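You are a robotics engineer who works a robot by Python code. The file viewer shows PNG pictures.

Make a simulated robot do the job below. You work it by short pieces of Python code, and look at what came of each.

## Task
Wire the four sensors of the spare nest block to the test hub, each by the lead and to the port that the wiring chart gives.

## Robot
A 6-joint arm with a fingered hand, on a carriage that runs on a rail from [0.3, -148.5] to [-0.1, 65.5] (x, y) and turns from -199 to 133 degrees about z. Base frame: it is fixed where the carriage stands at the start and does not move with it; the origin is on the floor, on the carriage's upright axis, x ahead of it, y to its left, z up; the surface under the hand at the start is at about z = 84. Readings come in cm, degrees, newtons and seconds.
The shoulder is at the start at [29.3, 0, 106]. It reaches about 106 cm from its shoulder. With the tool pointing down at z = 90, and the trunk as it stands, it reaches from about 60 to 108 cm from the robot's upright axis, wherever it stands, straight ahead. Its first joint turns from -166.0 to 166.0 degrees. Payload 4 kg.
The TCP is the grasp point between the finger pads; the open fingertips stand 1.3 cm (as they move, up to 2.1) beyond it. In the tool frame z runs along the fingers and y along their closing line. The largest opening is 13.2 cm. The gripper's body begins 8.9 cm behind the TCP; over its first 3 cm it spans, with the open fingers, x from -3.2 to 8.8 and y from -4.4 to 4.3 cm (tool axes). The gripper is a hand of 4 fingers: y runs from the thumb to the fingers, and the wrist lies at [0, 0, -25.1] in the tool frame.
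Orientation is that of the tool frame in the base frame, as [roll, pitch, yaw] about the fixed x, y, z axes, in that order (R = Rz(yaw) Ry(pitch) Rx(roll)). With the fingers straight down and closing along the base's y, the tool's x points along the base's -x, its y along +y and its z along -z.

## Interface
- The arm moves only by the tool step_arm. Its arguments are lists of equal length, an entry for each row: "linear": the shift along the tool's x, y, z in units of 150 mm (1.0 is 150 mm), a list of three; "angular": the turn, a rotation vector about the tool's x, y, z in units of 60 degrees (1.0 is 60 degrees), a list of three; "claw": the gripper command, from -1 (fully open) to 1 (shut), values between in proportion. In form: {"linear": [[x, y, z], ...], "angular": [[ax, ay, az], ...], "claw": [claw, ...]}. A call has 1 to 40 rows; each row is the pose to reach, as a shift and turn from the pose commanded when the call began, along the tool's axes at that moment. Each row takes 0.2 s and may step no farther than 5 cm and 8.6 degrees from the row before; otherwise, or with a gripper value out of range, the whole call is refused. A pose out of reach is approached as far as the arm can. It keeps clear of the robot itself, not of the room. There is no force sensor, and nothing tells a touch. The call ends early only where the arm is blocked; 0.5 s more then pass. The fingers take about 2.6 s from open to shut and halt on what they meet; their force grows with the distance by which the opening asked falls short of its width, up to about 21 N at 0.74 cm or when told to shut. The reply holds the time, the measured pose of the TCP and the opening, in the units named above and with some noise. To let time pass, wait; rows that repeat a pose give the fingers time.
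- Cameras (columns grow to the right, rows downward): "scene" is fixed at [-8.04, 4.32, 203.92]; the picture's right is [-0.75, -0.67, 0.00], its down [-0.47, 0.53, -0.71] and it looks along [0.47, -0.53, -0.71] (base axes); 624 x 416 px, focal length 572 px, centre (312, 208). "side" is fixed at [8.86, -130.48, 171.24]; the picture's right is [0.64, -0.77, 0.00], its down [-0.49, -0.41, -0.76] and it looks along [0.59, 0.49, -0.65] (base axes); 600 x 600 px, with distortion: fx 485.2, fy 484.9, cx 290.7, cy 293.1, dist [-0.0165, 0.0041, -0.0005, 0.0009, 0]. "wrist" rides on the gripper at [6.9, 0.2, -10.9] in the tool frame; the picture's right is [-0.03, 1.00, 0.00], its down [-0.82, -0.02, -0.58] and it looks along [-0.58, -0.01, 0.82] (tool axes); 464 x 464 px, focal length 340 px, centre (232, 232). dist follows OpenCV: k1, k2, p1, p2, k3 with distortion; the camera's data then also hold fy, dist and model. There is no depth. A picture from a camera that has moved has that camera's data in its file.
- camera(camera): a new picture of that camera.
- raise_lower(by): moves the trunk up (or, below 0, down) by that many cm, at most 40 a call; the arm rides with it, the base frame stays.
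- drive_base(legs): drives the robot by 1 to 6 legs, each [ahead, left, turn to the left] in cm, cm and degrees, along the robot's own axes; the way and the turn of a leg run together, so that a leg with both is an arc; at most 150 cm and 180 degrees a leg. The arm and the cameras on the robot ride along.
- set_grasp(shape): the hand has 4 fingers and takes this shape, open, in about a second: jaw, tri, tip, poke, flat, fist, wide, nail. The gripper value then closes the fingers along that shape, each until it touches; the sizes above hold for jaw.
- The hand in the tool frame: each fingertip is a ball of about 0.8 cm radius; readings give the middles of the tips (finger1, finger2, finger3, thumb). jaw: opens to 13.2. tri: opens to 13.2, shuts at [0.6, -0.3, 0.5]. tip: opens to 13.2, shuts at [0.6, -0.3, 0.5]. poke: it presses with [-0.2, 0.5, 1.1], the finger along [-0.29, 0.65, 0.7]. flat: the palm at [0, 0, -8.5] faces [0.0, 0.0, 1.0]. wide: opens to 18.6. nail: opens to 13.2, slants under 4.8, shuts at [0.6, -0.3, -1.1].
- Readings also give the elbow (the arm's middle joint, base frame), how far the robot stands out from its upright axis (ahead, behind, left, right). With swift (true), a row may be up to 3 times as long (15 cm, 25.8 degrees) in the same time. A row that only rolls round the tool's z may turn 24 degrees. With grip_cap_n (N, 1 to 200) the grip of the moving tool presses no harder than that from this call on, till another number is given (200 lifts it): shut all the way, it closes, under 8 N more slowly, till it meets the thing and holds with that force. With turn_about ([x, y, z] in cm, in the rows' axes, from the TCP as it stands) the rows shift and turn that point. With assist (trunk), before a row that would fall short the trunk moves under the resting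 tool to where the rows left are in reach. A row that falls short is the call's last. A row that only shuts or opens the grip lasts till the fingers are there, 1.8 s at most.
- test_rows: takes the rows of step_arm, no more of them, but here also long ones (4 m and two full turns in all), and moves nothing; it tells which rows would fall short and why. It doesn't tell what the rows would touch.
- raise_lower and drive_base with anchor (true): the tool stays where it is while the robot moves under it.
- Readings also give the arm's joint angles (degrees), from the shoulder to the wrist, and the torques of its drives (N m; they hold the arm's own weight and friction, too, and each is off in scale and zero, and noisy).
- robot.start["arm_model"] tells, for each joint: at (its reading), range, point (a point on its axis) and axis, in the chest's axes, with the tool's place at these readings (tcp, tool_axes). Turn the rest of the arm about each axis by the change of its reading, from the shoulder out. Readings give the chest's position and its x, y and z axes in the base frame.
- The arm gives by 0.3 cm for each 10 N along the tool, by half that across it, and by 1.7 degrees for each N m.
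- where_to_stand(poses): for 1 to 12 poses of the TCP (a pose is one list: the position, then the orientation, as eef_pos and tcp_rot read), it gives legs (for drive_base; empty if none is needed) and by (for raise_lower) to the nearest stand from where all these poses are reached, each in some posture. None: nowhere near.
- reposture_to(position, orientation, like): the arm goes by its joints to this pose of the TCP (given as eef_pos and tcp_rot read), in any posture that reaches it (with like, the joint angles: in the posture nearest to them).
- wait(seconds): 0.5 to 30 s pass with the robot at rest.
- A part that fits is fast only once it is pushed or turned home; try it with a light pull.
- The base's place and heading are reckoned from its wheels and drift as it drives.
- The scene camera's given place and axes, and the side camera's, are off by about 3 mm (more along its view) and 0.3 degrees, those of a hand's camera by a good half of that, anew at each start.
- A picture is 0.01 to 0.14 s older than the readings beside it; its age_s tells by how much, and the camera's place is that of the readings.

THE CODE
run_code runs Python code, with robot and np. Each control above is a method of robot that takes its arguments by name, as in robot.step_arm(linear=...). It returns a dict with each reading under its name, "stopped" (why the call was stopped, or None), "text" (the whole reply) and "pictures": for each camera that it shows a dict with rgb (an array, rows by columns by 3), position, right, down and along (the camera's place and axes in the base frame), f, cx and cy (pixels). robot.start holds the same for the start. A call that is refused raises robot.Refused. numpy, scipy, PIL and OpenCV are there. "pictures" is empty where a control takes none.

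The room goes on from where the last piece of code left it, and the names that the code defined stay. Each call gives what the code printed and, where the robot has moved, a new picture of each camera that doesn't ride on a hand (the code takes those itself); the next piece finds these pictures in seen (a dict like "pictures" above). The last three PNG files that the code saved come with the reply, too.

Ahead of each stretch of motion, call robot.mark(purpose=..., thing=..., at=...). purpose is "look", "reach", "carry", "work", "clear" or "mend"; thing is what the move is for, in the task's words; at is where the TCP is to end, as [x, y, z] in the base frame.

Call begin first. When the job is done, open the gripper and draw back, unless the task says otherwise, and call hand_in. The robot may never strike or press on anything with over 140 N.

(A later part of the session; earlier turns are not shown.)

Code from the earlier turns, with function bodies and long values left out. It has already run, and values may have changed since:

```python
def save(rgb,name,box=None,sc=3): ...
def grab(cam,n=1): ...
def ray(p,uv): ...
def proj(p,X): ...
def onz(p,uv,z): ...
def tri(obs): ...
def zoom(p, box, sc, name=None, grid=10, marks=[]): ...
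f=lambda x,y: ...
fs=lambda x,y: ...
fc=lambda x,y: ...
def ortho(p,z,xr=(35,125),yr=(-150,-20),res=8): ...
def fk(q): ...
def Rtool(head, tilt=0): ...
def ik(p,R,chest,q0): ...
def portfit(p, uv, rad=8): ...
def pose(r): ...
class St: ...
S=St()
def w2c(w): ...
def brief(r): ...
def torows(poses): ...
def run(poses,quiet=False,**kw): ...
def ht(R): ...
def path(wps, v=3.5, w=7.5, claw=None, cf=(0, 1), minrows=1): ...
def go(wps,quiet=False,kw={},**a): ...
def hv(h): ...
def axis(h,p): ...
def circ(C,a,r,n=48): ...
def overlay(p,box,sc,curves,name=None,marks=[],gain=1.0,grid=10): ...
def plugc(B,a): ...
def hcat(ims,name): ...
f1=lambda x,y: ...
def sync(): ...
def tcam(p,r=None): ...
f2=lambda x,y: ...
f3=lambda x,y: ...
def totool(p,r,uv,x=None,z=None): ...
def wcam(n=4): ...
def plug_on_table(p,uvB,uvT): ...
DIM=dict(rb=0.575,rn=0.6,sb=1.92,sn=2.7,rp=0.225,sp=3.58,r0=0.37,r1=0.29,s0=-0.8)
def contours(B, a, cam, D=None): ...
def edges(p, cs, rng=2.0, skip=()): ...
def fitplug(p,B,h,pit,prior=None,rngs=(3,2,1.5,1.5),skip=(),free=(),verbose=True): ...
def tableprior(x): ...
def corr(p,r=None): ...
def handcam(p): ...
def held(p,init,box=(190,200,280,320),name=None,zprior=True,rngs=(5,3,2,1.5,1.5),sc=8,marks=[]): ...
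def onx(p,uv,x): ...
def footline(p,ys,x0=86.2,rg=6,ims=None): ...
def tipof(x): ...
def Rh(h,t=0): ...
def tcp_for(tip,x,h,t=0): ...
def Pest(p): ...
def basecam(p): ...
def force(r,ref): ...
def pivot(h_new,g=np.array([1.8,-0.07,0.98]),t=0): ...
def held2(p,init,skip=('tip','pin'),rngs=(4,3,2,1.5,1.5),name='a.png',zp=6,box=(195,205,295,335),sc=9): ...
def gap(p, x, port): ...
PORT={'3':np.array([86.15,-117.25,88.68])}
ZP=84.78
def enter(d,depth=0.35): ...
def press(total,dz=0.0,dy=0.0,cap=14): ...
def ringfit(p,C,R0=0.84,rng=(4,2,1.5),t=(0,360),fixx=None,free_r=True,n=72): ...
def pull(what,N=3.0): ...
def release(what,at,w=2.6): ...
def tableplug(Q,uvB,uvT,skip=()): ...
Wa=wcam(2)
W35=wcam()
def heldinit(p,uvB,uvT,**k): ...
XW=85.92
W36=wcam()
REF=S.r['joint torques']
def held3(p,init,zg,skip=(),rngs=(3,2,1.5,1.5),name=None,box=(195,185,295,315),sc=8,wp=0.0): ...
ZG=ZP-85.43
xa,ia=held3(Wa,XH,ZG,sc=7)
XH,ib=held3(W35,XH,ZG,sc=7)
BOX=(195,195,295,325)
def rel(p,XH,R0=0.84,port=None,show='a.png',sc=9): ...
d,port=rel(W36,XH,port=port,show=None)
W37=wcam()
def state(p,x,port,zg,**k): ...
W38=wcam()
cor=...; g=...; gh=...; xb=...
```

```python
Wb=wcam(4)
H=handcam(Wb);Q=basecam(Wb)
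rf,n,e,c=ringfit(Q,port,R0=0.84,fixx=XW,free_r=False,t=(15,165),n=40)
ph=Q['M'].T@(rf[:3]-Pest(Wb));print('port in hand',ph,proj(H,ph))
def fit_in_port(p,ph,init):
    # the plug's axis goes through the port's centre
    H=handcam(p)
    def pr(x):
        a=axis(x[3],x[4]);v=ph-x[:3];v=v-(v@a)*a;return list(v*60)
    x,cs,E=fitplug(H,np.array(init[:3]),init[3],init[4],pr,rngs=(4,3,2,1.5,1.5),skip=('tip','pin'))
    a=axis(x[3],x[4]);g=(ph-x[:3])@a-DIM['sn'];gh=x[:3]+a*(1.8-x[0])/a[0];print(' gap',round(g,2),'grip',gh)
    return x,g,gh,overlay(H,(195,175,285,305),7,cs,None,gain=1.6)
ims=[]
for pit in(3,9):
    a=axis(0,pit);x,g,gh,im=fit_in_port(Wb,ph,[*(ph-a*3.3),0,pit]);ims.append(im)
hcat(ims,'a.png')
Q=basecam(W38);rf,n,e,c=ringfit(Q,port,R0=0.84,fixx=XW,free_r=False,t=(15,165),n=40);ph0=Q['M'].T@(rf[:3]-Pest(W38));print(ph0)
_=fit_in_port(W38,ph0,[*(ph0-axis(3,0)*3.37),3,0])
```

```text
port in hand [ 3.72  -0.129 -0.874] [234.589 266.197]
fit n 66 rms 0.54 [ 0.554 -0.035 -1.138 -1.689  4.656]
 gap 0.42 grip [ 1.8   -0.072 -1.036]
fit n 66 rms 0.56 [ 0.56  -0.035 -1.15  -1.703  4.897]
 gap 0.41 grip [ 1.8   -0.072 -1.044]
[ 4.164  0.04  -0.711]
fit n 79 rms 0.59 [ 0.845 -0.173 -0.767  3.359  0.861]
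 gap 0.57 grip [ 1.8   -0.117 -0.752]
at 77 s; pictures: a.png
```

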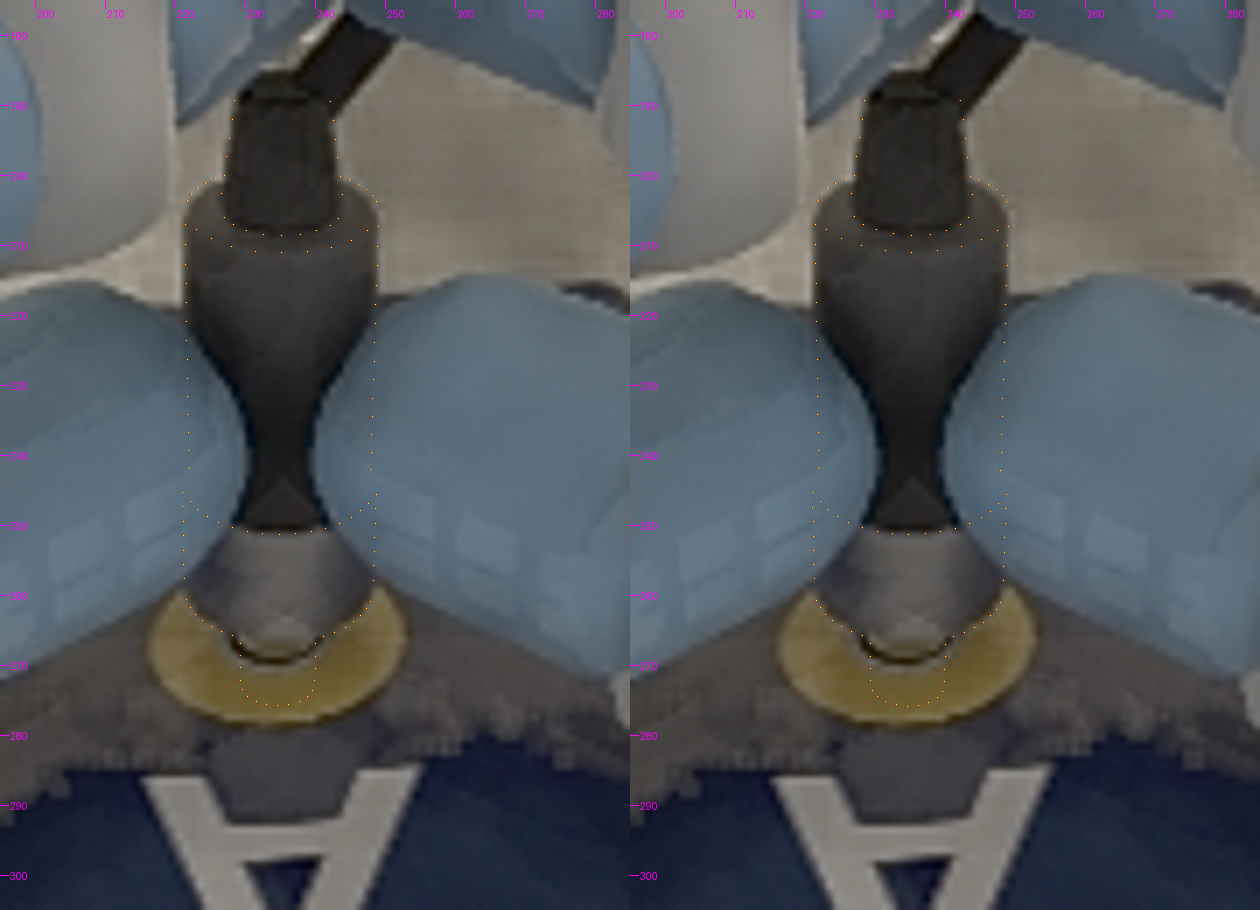

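```python
robot.mark(purpose='mend',thing='black plug in port A, grip anew',at=[81.8,-62.2,89.0])
p0=S.P.copy();p1=np.array([81.66,p0[1]-0.08,89.13]);c=w2c(1.6)
r=run([(p0+[-0.25,0,0],S.R,c),(np.array([81.9,p1[1],89.45]),S.R,c),(p1,S.R,c),(p1,S.R,c)],grip_cap_n=5)
W40=wcam(3);print(force(S.r,REF))
def pstate(p,port,init=None,name='a.png'):
    Q=basecam(p);rf,n,e,c=ringfit(Q,port,R0=0.84,fixx=XW,free_r=False,t=(15,165),n=40);ph=Q['M'].T@(rf[:3]-Pest(p))
    print('port in hand',ph,n,round(e,2))
    g0,h0,p0=init or (0.4,2,0)
    x,g,gh,im=fit_in_port(p,ph,[*(ph-axis(h0,p0)*(2.76+g0)),h0,p0]);im=im.resize((im.width*4//3,im.height*4//3));im.save(name)
    a=Q['M']@axis(x[3],x[4]);print(' axis',a,'F',force(S.r,REF),'Pest',Pest(p),'cmd',S.P)
    return x,g,gh,ph
x,g,gh,ph=pstate(W40,port)
```

```text
t 78.4 pos [81.73, -62.16, 89.01] rot [179.8, 0.0, 177.9] w 1.66 stop None
 tips [[1.78, 1.61, 0.62], [-1.81, 1.58, 0.49], [-1.8, -1.61, 0.48], [1.93, -1.66, 0.55]]
 q [-22.6, 35.2, 0.0, 100.6, 0.2, 44.1, -65.0] tq [0.32, -22.99, -0.28, -6.56, 0.09, 0.05, -0.01]
[-1.075  0.089  1.673]
port in hand [ 4.118 -0.034 -0.296] 40 0.08
fit n 105 rms 0.63 [ 0.989 -0.023 -0.543 -0.167  3.183]
 gap 0.38 grip [ 1.8   -0.025 -0.497]
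 axis [ 0.998 -0.038  0.056] F [-1.075  0.089  1.673] Pest [ 81.806 -62.116  89.07 ] cmd [ 81.66 -62.24  89.13]
at 78 s; pictures: scene, side, a.png
```

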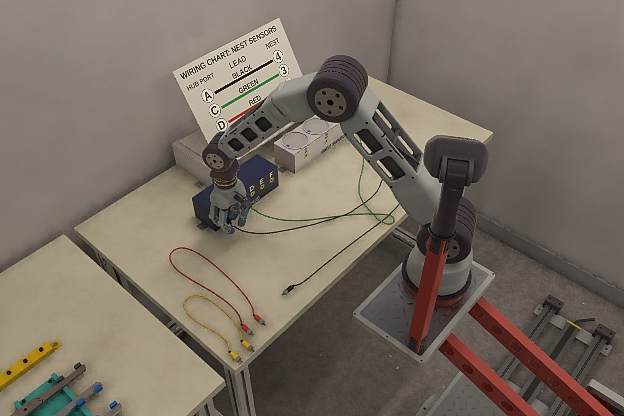

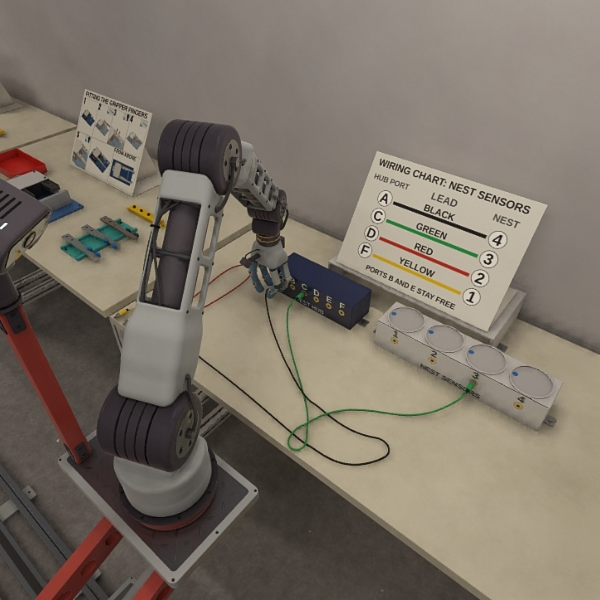

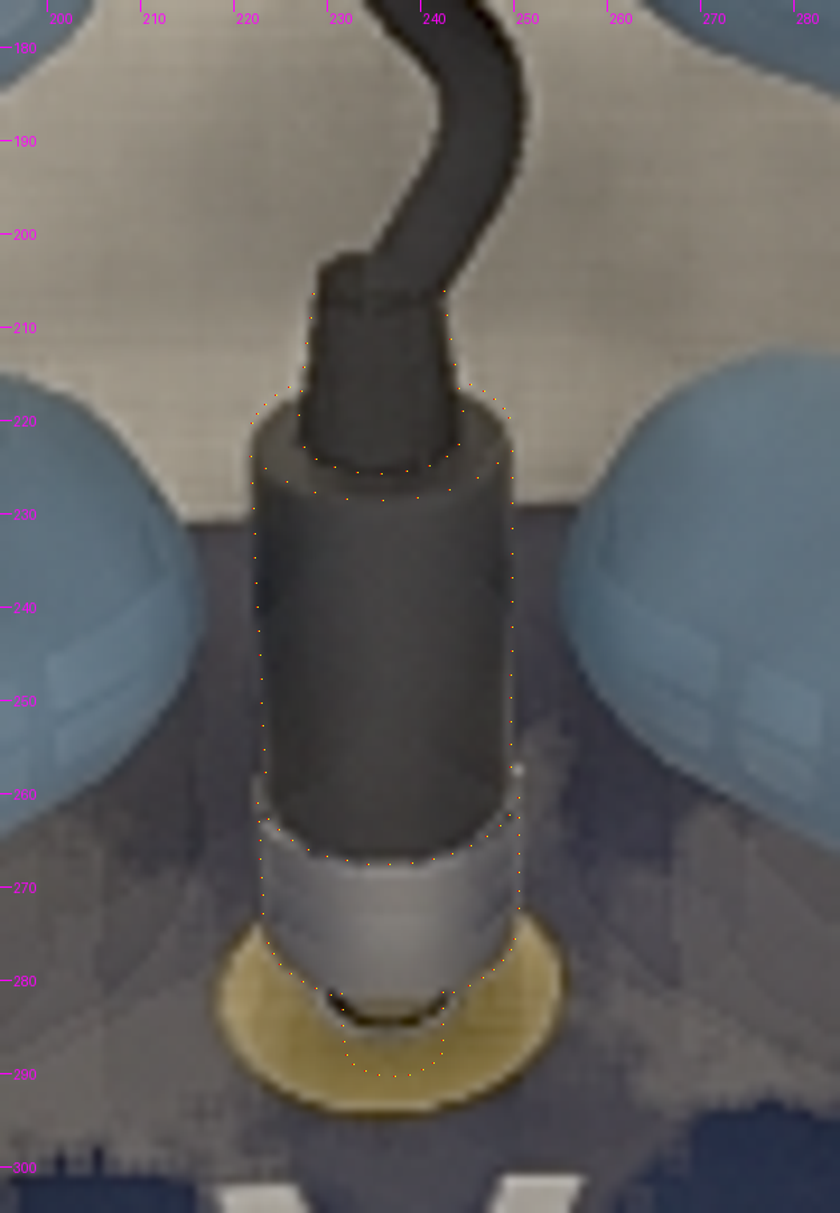

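```python
p=S.P.copy()
run([(p,S.R,1.0)],grip_cap_n=14)
W41=wcam(3)
x,g,gh,ph=pstate(W41,port,(g,x[3],x[4]),'b.png')
robot.mark(purpose='work',thing='black plug into port A',at=list(S.P+[0.6,0,0]))
press(0.8,dy=-0.05,dz=0.0,cap=14)
W42=wcam(3)
x,g,gh,ph=pstate(W42,port,(0.15,x[3]+1,1))
```

```text
t 79.7 pos [81.75, -62.17, 89.02] rot [179.8, 0.0, 177.9] w 0.0 stop None
 tips [[1.75, 0.43, 0.47], [-1.79, 1.09, 0.53], [-1.81, -1.13, 0.49], [1.91, -0.56, 0.44]]
 q [-22.6, 35.2, 0.0, 100.6, 0.2, 44.1, -65.0] tq [0.03, -23.44, -0.56, -6.1, 0.04, -0.16, 0.05]
port in hand [ 4.108 -0.031 -0.312] 40 0.11
fit n 83 rms 0.73 [ 0.943 -0.052 -0.521  0.378  2.831]
 gap 0.41 grip [ 1.8   -0.046 -0.479]
 axis [ 0.998 -0.029  0.05 ] F [-0.416  0.337  0.926] Pest [ 81.816 -62.126  89.085] cmd [ 81.66 -62.24  89.13]
t 81.1 pos [81.95, -62.27, 89.03] rot [179.9, -0.4, 178.0] w 0.0 stop None
 tips [[1.75, 0.43, 0.47], [-1.79, 1.09, 0.53], [-1.81, -1.13, 0.49], [1.94, -0.37, 0.37]]
 q [-22.4, 35.7, 0.0, 99.7, 0.3, 45.0, -65.3] tq [3.85, -24.85, -0.36, -13.64, -1.09, -3.81, 0.03]
port in hand [ 3.938 -0.016 -0.281] 40 0.07
fit n 56 rms 0.36 [ 0.641 -0.042 -0.065  0.457 -3.746]
 gap 0.54 grip [ 1.8   -0.032 -0.141]
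 axis [ 0.997 -0.026 -0.073] F [16.273 -0.003  0.143] Pest [ 81.987 -62.229  89.051] cmd [ 82.46 -62.29  89.13]
at 81 s; pictures: scene, side, b.png, a.png
```

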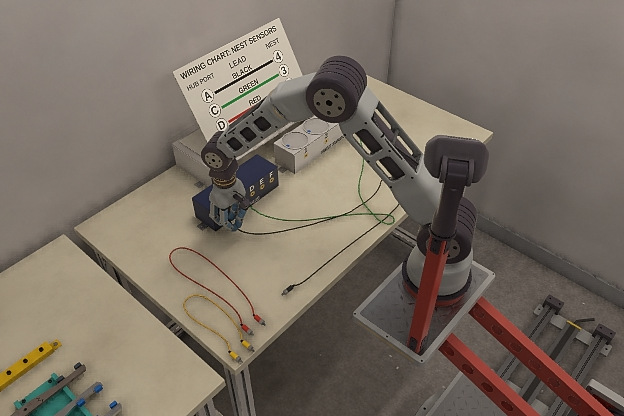

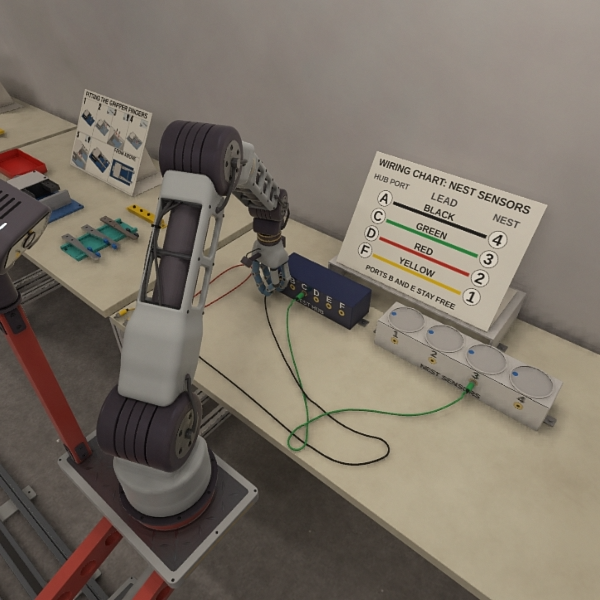

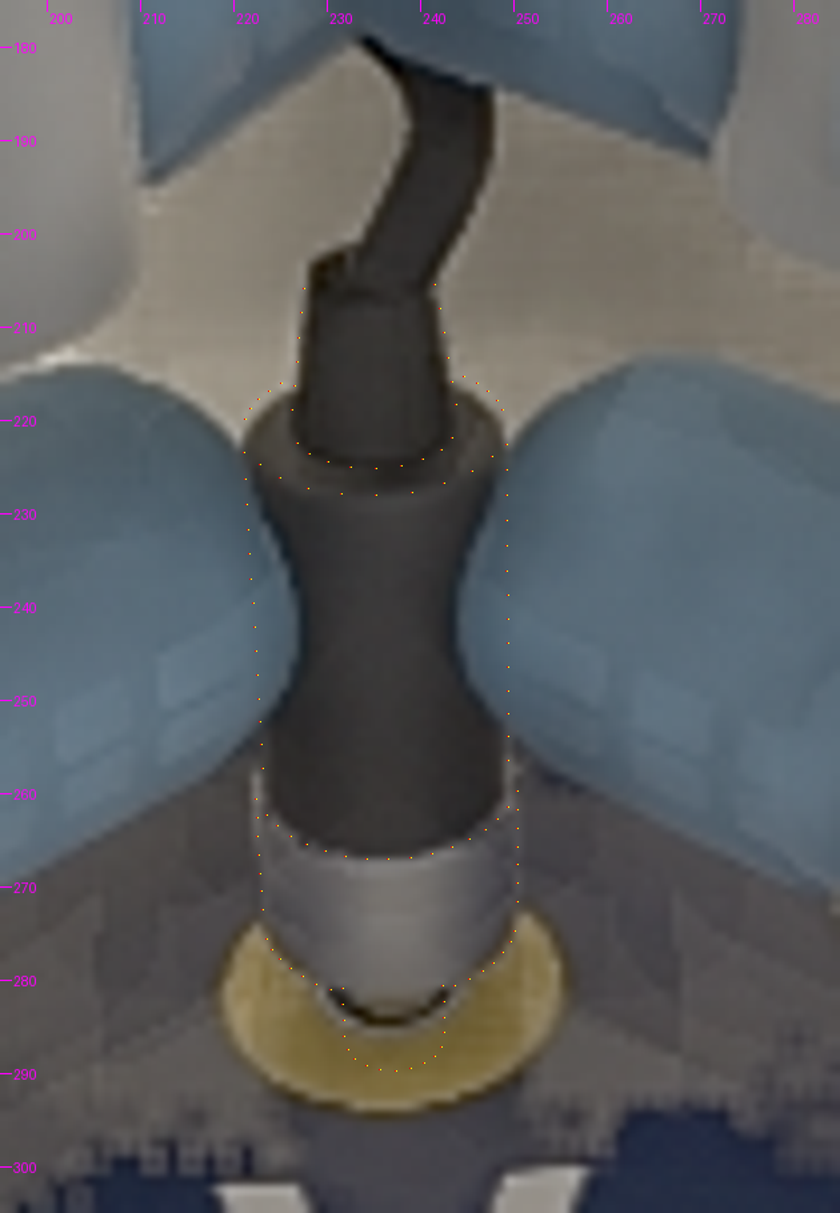

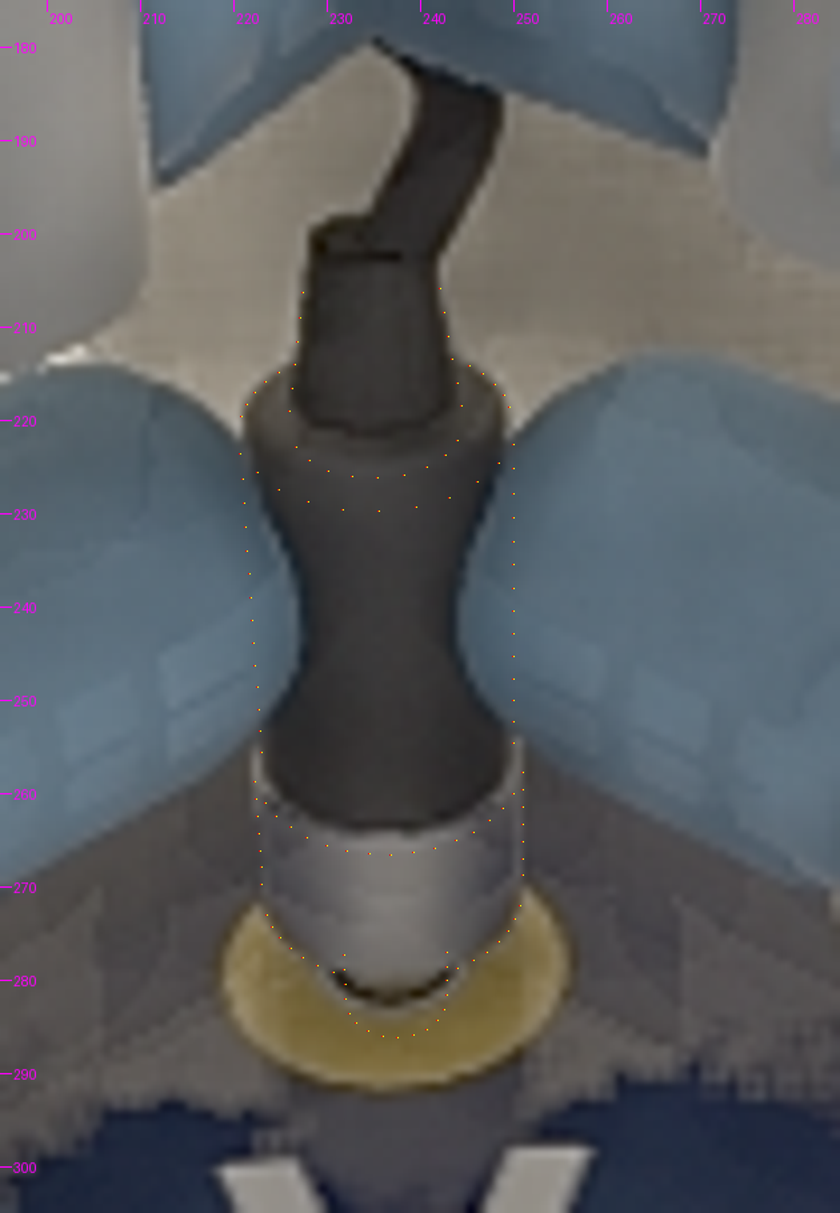

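```python
p=S.P.copy()
run([(p+[-0.15,-0.03,0.12],S.R,1.0),(p+[-0.15,-0.05,0.28],S.R,1.0)])
W43=wcam(3)
x,g,gh,ph=pstate(W43,port,(0.3,1,1))
```

```text
t 81.9 pos [82.03, -62.34, 89.36] rot [179.8, -0.2, 178.1] w 0.0 stop None
 tips [[1.75, 0.43, 0.47], [-1.79, 1.09, 0.53], [-1.81, -1.13, 0.49], [1.94, -0.37, 0.37]]
 q [-22.3, 35.3, 0.0, 99.9, 0.3, 45.0, -65.5] tq [3.1, -24.18, -0.58, -10.47, -0.6, -1.9, -0.01]
port in hand [ 3.87   0.08  -0.487] 40 0.09
fit n 78 rms 0.71 [ 0.816 -0.036 -0.487  1.941 -0.239]
 gap 0.3 grip [ 1.8   -0.003 -0.491]
 axis [ 1.     0.001 -0.009] F [ 8.079 -0.912  1.599] Pest [ 82.052 -62.364  89.323] cmd [ 82.31 -62.34  89.41]
at 82 s; pictures: scene, side, a.png
```

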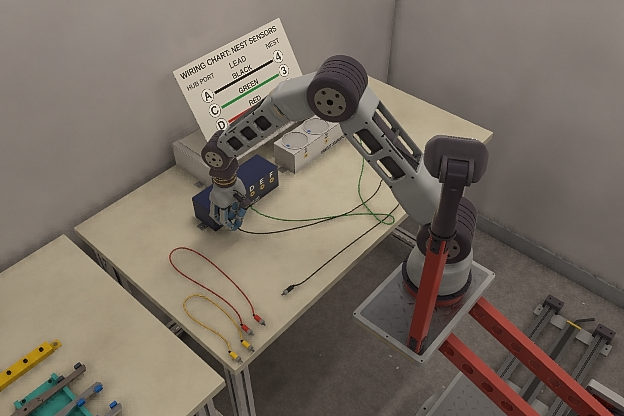

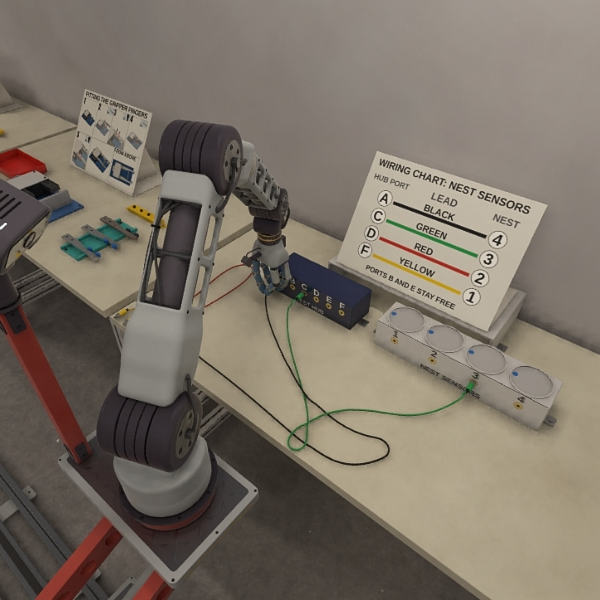

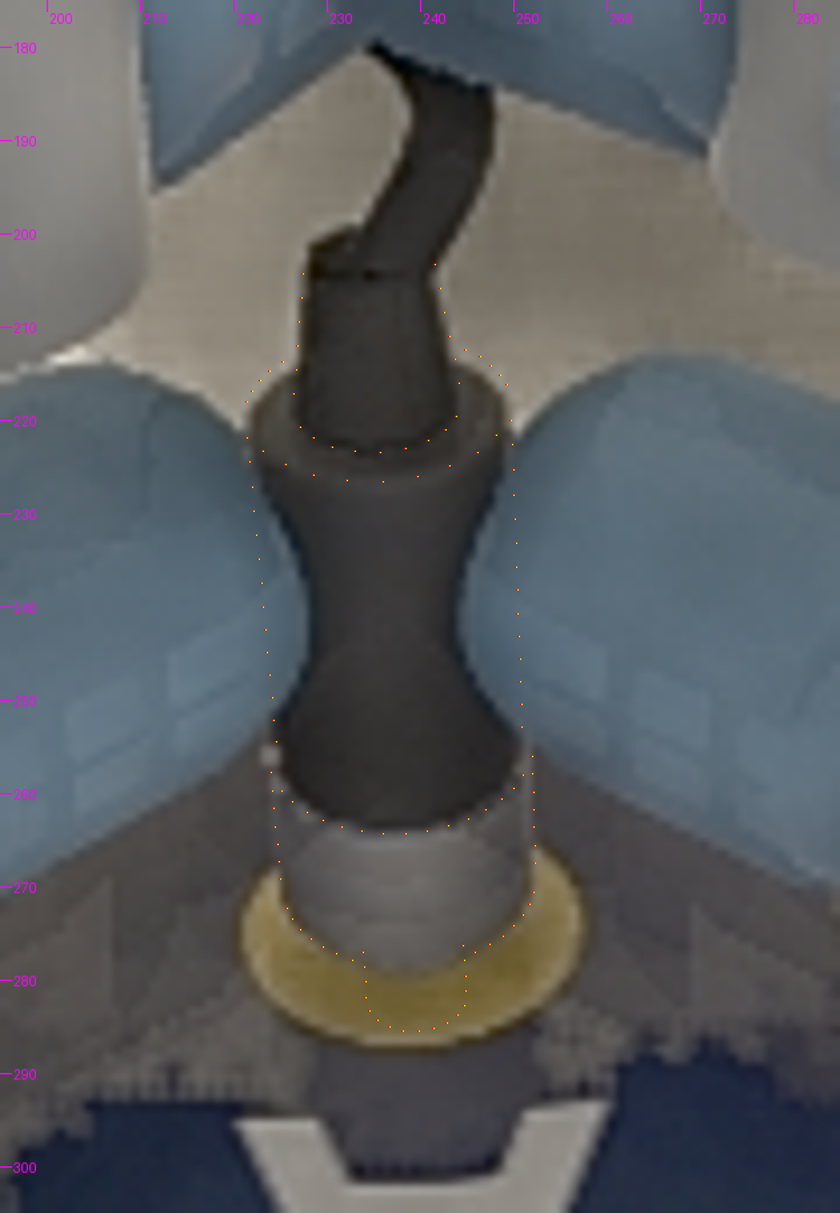

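```python
press(0.7,dz=0.03)
W44=wcam(3)
x,g,gh,ph=pstate(W44,port,(0.03,1.5,0))
```

```text
t 83.2 pos [82.46, -62.25, 89.3] rot [180.0, -0.6, 178.1] w 0.0 stop None
 tips [[1.75, 0.43, 0.47], [-1.79, 1.09, 0.53], [-1.81, -1.13, 0.49], [1.94, -0.37, 0.37]]
 q [-22.1, 35.9, 0.0, 98.7, 0.4, 46.0, -65.8] tq [4.71, -26.07, -0.54, -13.8, -1.3, -4.2, -0.01]
port in hand [ 3.433  0.067 -0.483] 40 0.13
fit n 78 rms 0.69 [ 0.669 -0.026 -0.425  1.767 -1.351]
 gap 0.01 grip [ 1.8    0.009 -0.452]
 axis [ 0.999 -0.001 -0.036] F [18.021 -0.716  0.539] Pest [ 82.493 -62.272  89.364] cmd [ 83.01 -62.34  89.44]
at 83 s; pictures: scene, side, a.png
```

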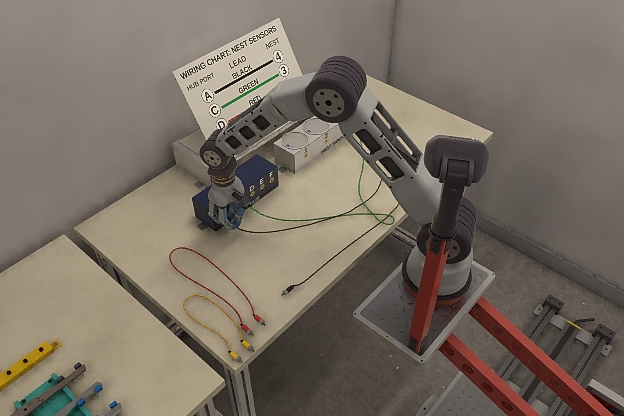

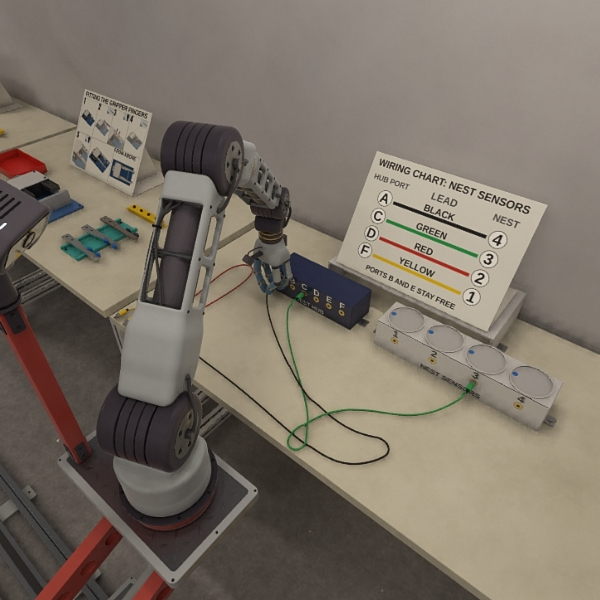

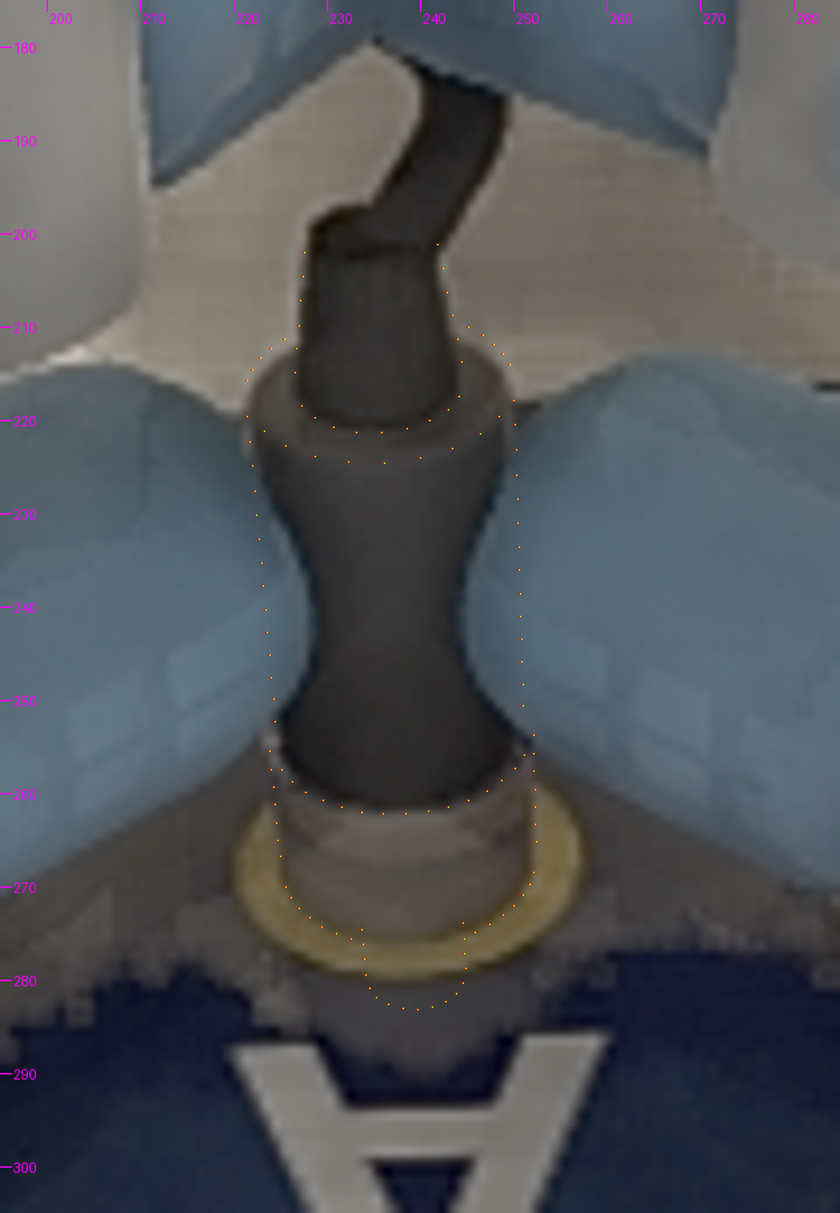

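```python
pull('the black plug in port A',N=2.5)
W45=wcam(3)
x,g,gh,ph=pstate(W45,port,(0.03,1.5,0))
SC1=grab('scene',6)
ortho(SC1,84.6,xr=(45,95),yr=(-135,-30),res=11).save('b.png')
```

```text
t 84.1 pos [82.29, -62.31, 89.42] rot [179.7, 0.0, 178.0] w 0.0 stop None
 tips [[1.75, 0.43, 0.47], [-1.79, 1.09, 0.53], [-1.8, -0.93, 0.43], [1.94, -0.37, 0.37]]
 q [-22.2, 35.4, 0.0, 99.5, 0.3, 45.0, -65.5] tq [0.6, -23.55, -0.49, -7.49, -0.16, -0.35, 0.06]
port in hand [ 3.634  0.078 -0.656] 40 0.08
fit n 81 rms 0.58 [ 0.886 -0.02  -0.624  1.843 -0.812]
 gap -0.01 grip [ 1.8    0.01  -0.637]
 axis [ 1.    -0.002 -0.015] F [ 0.839 -0.349  2.201] Pest [ 82.286 -62.346  89.44 ] cmd [ 82.261 -62.34   89.44 ]
at 84 s; pictures: scene, side, a.png, b.png
```

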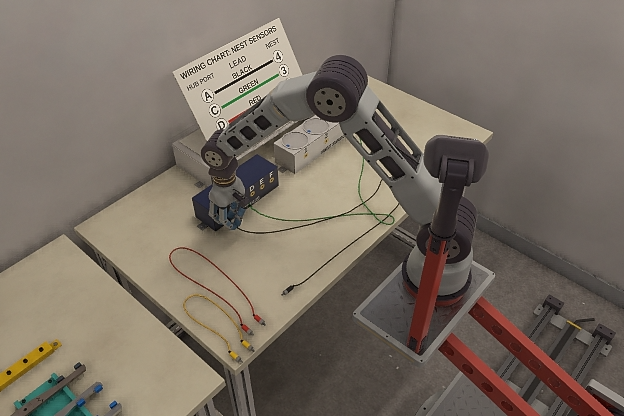

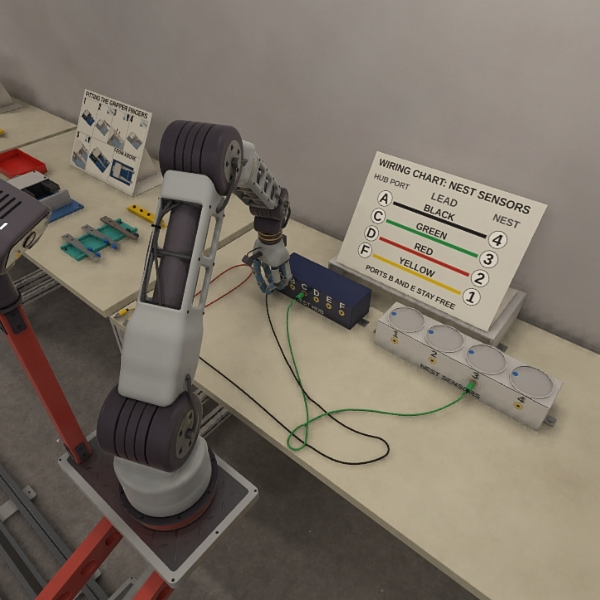

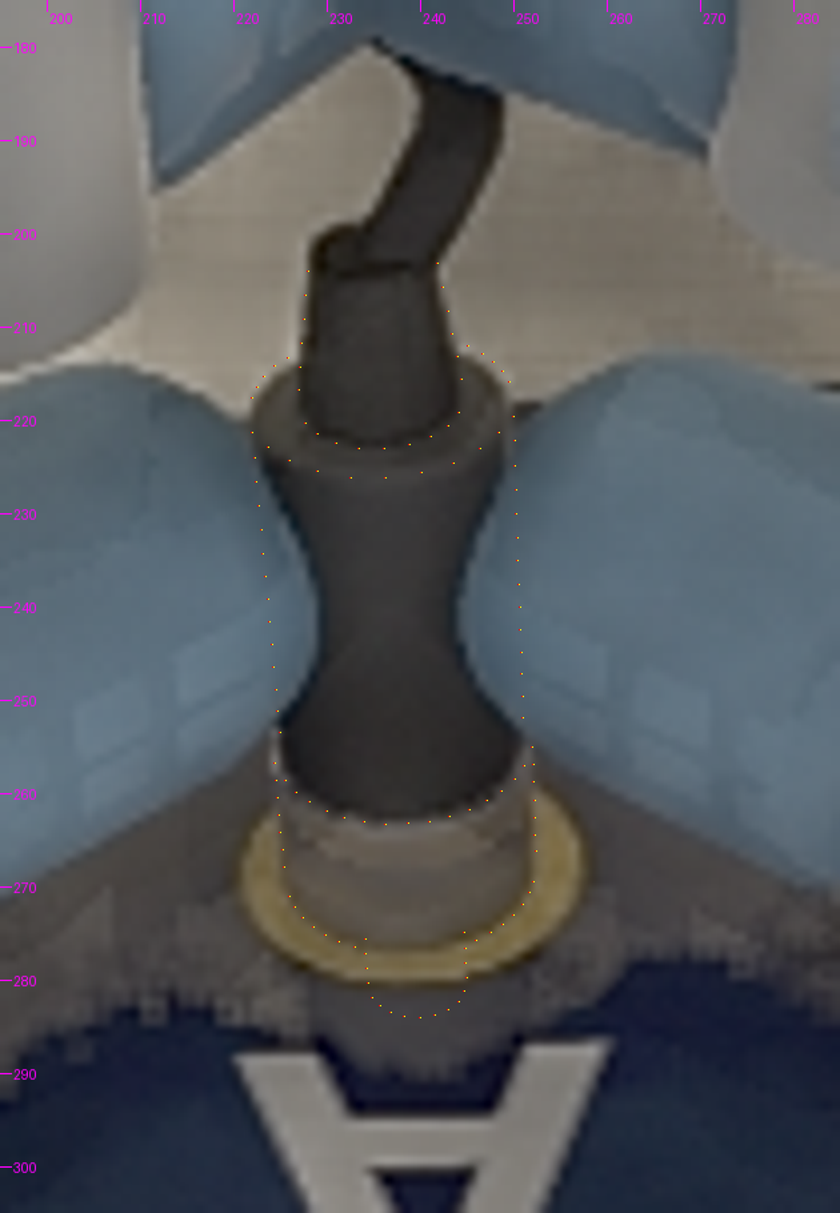

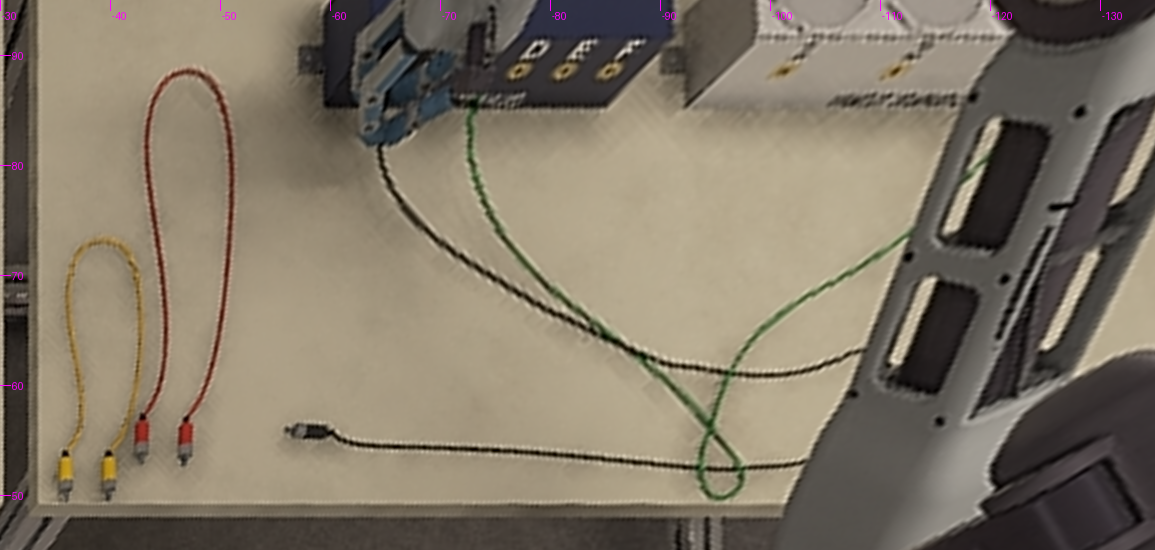

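```python
run([(S.P+[-0.15,0,-0.03],S.R,1.0)])
W46=wcam(3)
x,g,gh,ph=pstate(W46,port,(0.03,1.5,0),'b.png')
if g<0.07:
    PORT['A']=port.copy()
    release('black plug in port A',S.P+[-1,0,4],w=2.4)
    robot.mark(purpose='reach',thing='black lead, second plug',at=[56.3,-60.2,83.8])
    go([(S.P+[-0.4,0,2.5],0,0),(np.array([73,-61,96.]),25,0),(np.array([56.4,-60.3,90.0]),87,0)],v=3.5,w=8)
    r=robot.set_grasp(shape='nail');S.claw=-1;S.r=r;brief(r)
    W47=wcam()
    zoom(W47,(170,110,320,260),6,'a.png')
```

```text
t 84.7 pos [82.27, -62.32, 89.42] rot [179.8, 0.1, 178.0] w 0.0 stop None
 tips [[1.75, 0.43, 0.47], [-1.79, 1.09, 0.53], [-1.8, -0.93, 0.43], [1.94, -0.37, 0.37]]
 q [-22.2, 35.3, 0.0, 99.7, 0.2, 44.8, -65.4] tq [1.26, -23.92, -0.34, -6.28, -0.08, 0.26, 0.05]
port in hand [ 3.658  0.075 -0.68 ] 40 0.06
fit n 80 rms 0.57 [ 0.906 -0.022 -0.642  1.79  -0.88 ]
 gap -0.01 grip [ 1.8    0.006 -0.656]
 axis [ 1.    -0.003 -0.014] F [-1.557 -1.514  3.01 ] Pest [ 82.261 -62.371  89.441] cmd [ 82.111 -62.34   89.41 ]
t 88.9 pos [56.35, -60.11, 89.81] rot [-179.7, 0.0, -93.2] w 2.38 stop None
 tips [[1.75, 2.04, 0.48], [-1.87, 1.98, 0.5], [-1.79, -2.02, 0.45], [1.83, -2.02, 0.43]]
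 q [-41.8, 14.6, 0.0, 136.6, -0.4, 28.6, -134.1] tq [0.75, -14.35, -0.66, -4.76, 0.07, -0.05, -0.04]
t 89.8 pos [56.36, -60.13, 89.85] rot [-179.9, 0.0, -93.3] w 12.44 stop None
 tips [[1.79, 7.29, 0.64], [-1.76, 7.22, 0.55], [-1.92, -7.32, 0.67], [1.87, -7.22, 0.6]]
 q [-41.7, 14.5, 0.0, 136.6, -0.3, 28.7, -134.1] tq [0.23, -13.77, -0.42, -4.86, 0.02, -0.04, 0.04]
at 90 s; pictures: scene, side, b.png, a.png
```

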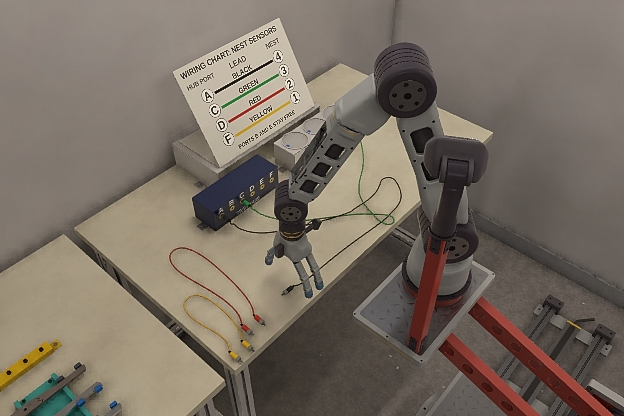

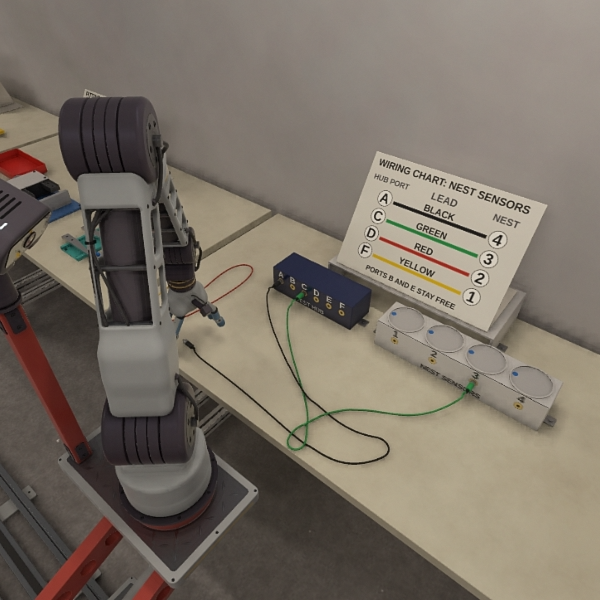

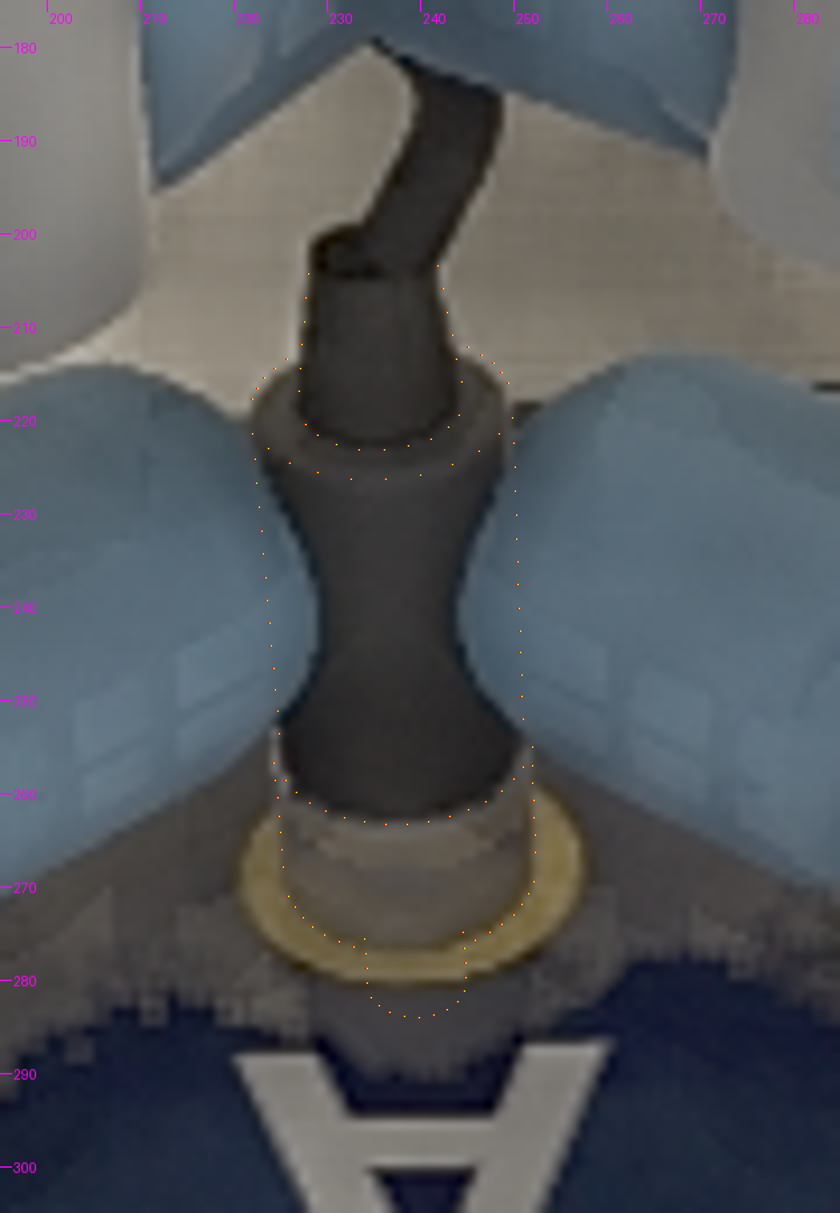

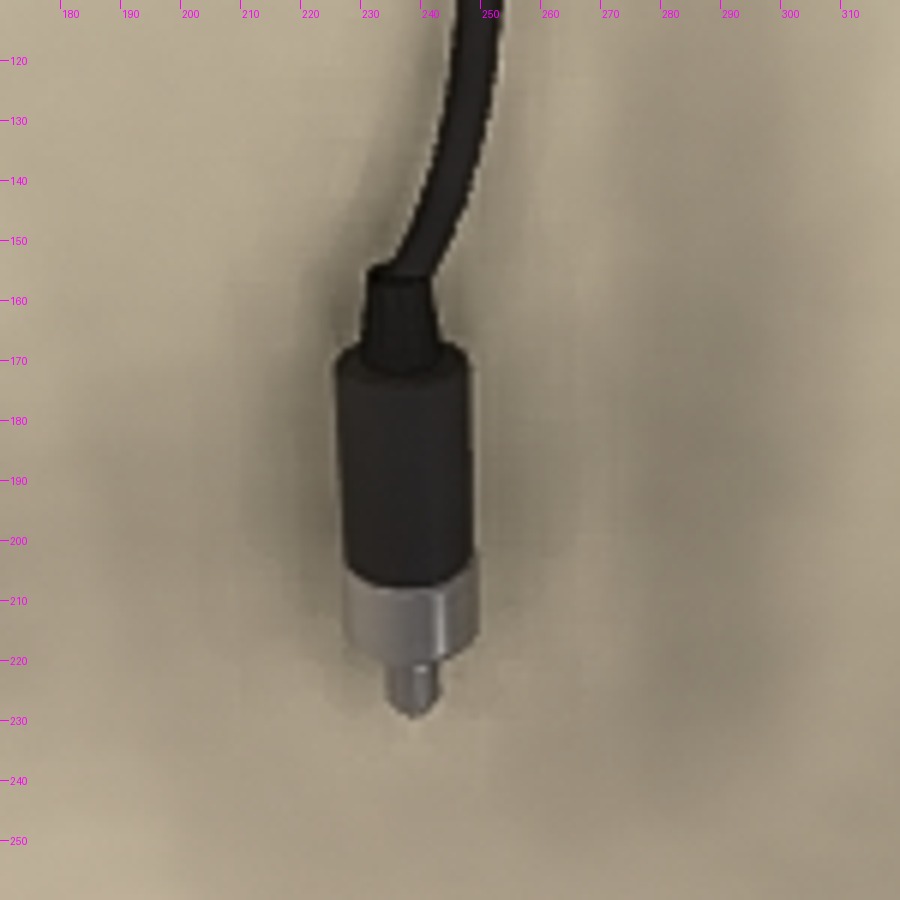

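```python
Q=basecam(W47)
k2,c2=tableplug(Q,(237,170.5),(238.7,227))
S.P=Pest(W47)
hg=k2[3]-2
tg=k2[:3]+hv(k2[3])*0.8-hv(hg)*1.8
robot.mark(purpose='reach',thing='black lead, second plug',at=[tg[0],tg[1],83.8])
go([(np.array([tg[0],tg[1],85.8]),hg,0)],claw=w2c(2.8),minrows=14,cf=(0,.85))
W48=wcam();Q=basecam(W48)
overlay(Q,(110,110,360,340),4,[c for _,c in contours(k2[:3],hv(k2[3]),Q)],'a.png');print(Pest(W48),S.P)
```

```text
B [ 56.35  -59.386  84.78 ] len 3.56 head 87.2
fit n 117 rms 0.44 [ 56.35  -59.408  84.78   87.515   0.029]
t 93.2 pos [56.1, -60.29, 85.85] rot [-179.8, 0.0, -94.4] w 3.04 stop None
 tips [[1.83, 2.22, -1.09], [-1.86, 2.28, -1.26], [-1.79, -2.19, -1.18], [1.82, -2.14, -1.23]]
 q [-41.7, 20.2, 0.0, 138.1, -0.4, 21.7, -133.0] tq [0.48, -15.56, -0.35, -3.44, 0.0, -0.03, -0.02]
[ 56.167 -60.297  85.885] [ 56.244 -60.403  85.8  ]
at 93 s; pictures: scene, side, a.png
```

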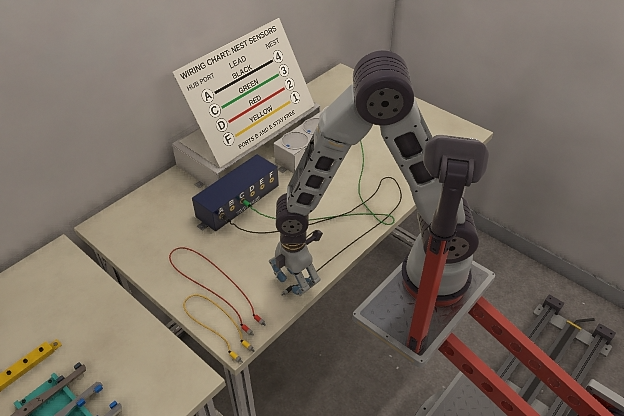

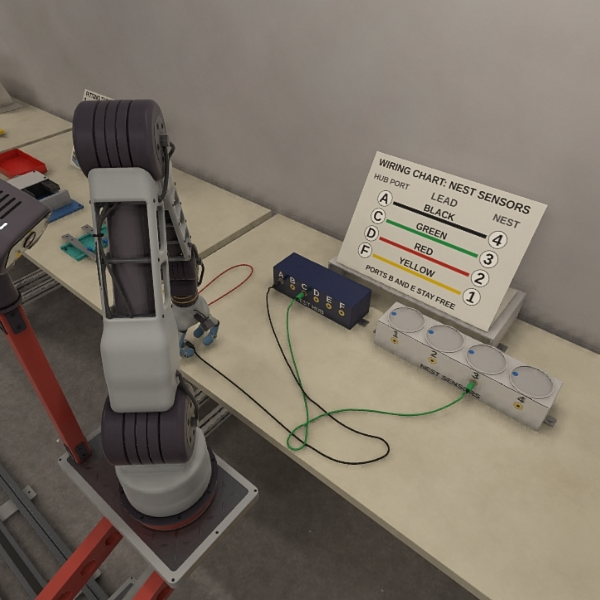

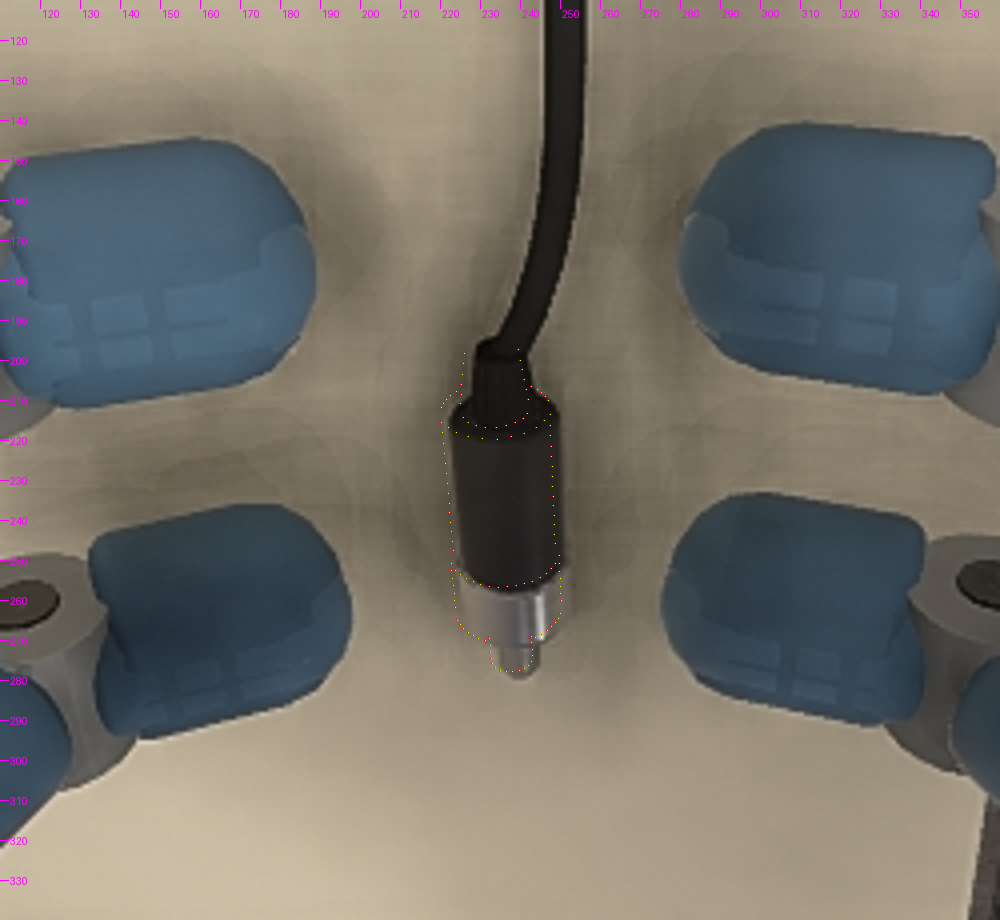

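```python
REF=S.r['joint torques']
def grasp(zc,label,at):
    p=S.P.copy();p[2]=zc
    go([(p,S.h,0)],v=0.8,quiet=True)
    f=force(S.r,REF);print('down',S.r['eef_pos'],f,S.r['fingertips'])
    run([(p,S.R,1.0),(p,S.R,1.0),(p,S.R,1.0)],grip_cap_n=5)
    Wg=wcam(2);print(force(S.r,REF),Pest(Wg));zg=ZP-Pest(Wg)[2]
    return Wg,zg
def lift1(label,at):
    robot.mark(purpose='carry',thing=label,at=list(at));p=S.P.copy()
    run([(p+[0,0,.2],S.R,1.0),(p+[0,0,.8],S.R,1.0),(p+[0,0,1.6],S.R,1.0)])
    return wcam()
Wg,ZG=grasp(83.62,'',None);print(ZG)
W49=lift1('black lead, plug for nest 4',[80.6,-127,87.7])
hcat([overlay(Wg,(170,150,310,330),5,[],gain=1.5),overlay(W49,(170,150,310,330),5,[],gain=1.5)],'a.png')
```

```text
down [56.24, -60.46, 83.73] [-0.005  0.909 -2.963] [[1.83, 2.22, -1.09], [-1.71, 2.24, -1.14], [-1.79, -2.18, -1.12], [1.79, -2.18, -1.11]]
t 95.8 pos [56.19, -60.3, 83.77] rot [-179.8, 0.0, -94.4] w 0.35 stop None
 tips [[1.7, 0.66, -1.04], [-1.77, 1.47, -1.01], [-1.81, -1.47, -0.99], [1.89, -0.8, -1.04]]
 q [-41.8, 23.3, 0.0, 138.4, -0.4, 18.2, -132.9] tq [0.11, -14.6, -0.52, -3.2, -0.1, -0.06, 0.03]
[ 0.203  0.221 -2.732] [ 56.217 -60.272  83.795]
0.9847046932617189
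t 97.1 pos [56.17, -60.23, 85.2] rot [-179.8, 0.0, -94.4] w 0.25 stop None
 tips [[1.8, 0.61, -1.0], [-1.8, 1.16, -1.07], [-1.81, -1.16, -1.1], [1.89, -0.8, -1.04]]
 q [-41.8, 20.9, 0.0, 138.3, -0.4, 20.6, -132.9] tq [0.52, -15.58, -0.3, -3.77, 0.04, -0.01, -0.05]
at 97 s; pictures: scene, side, a.png
```

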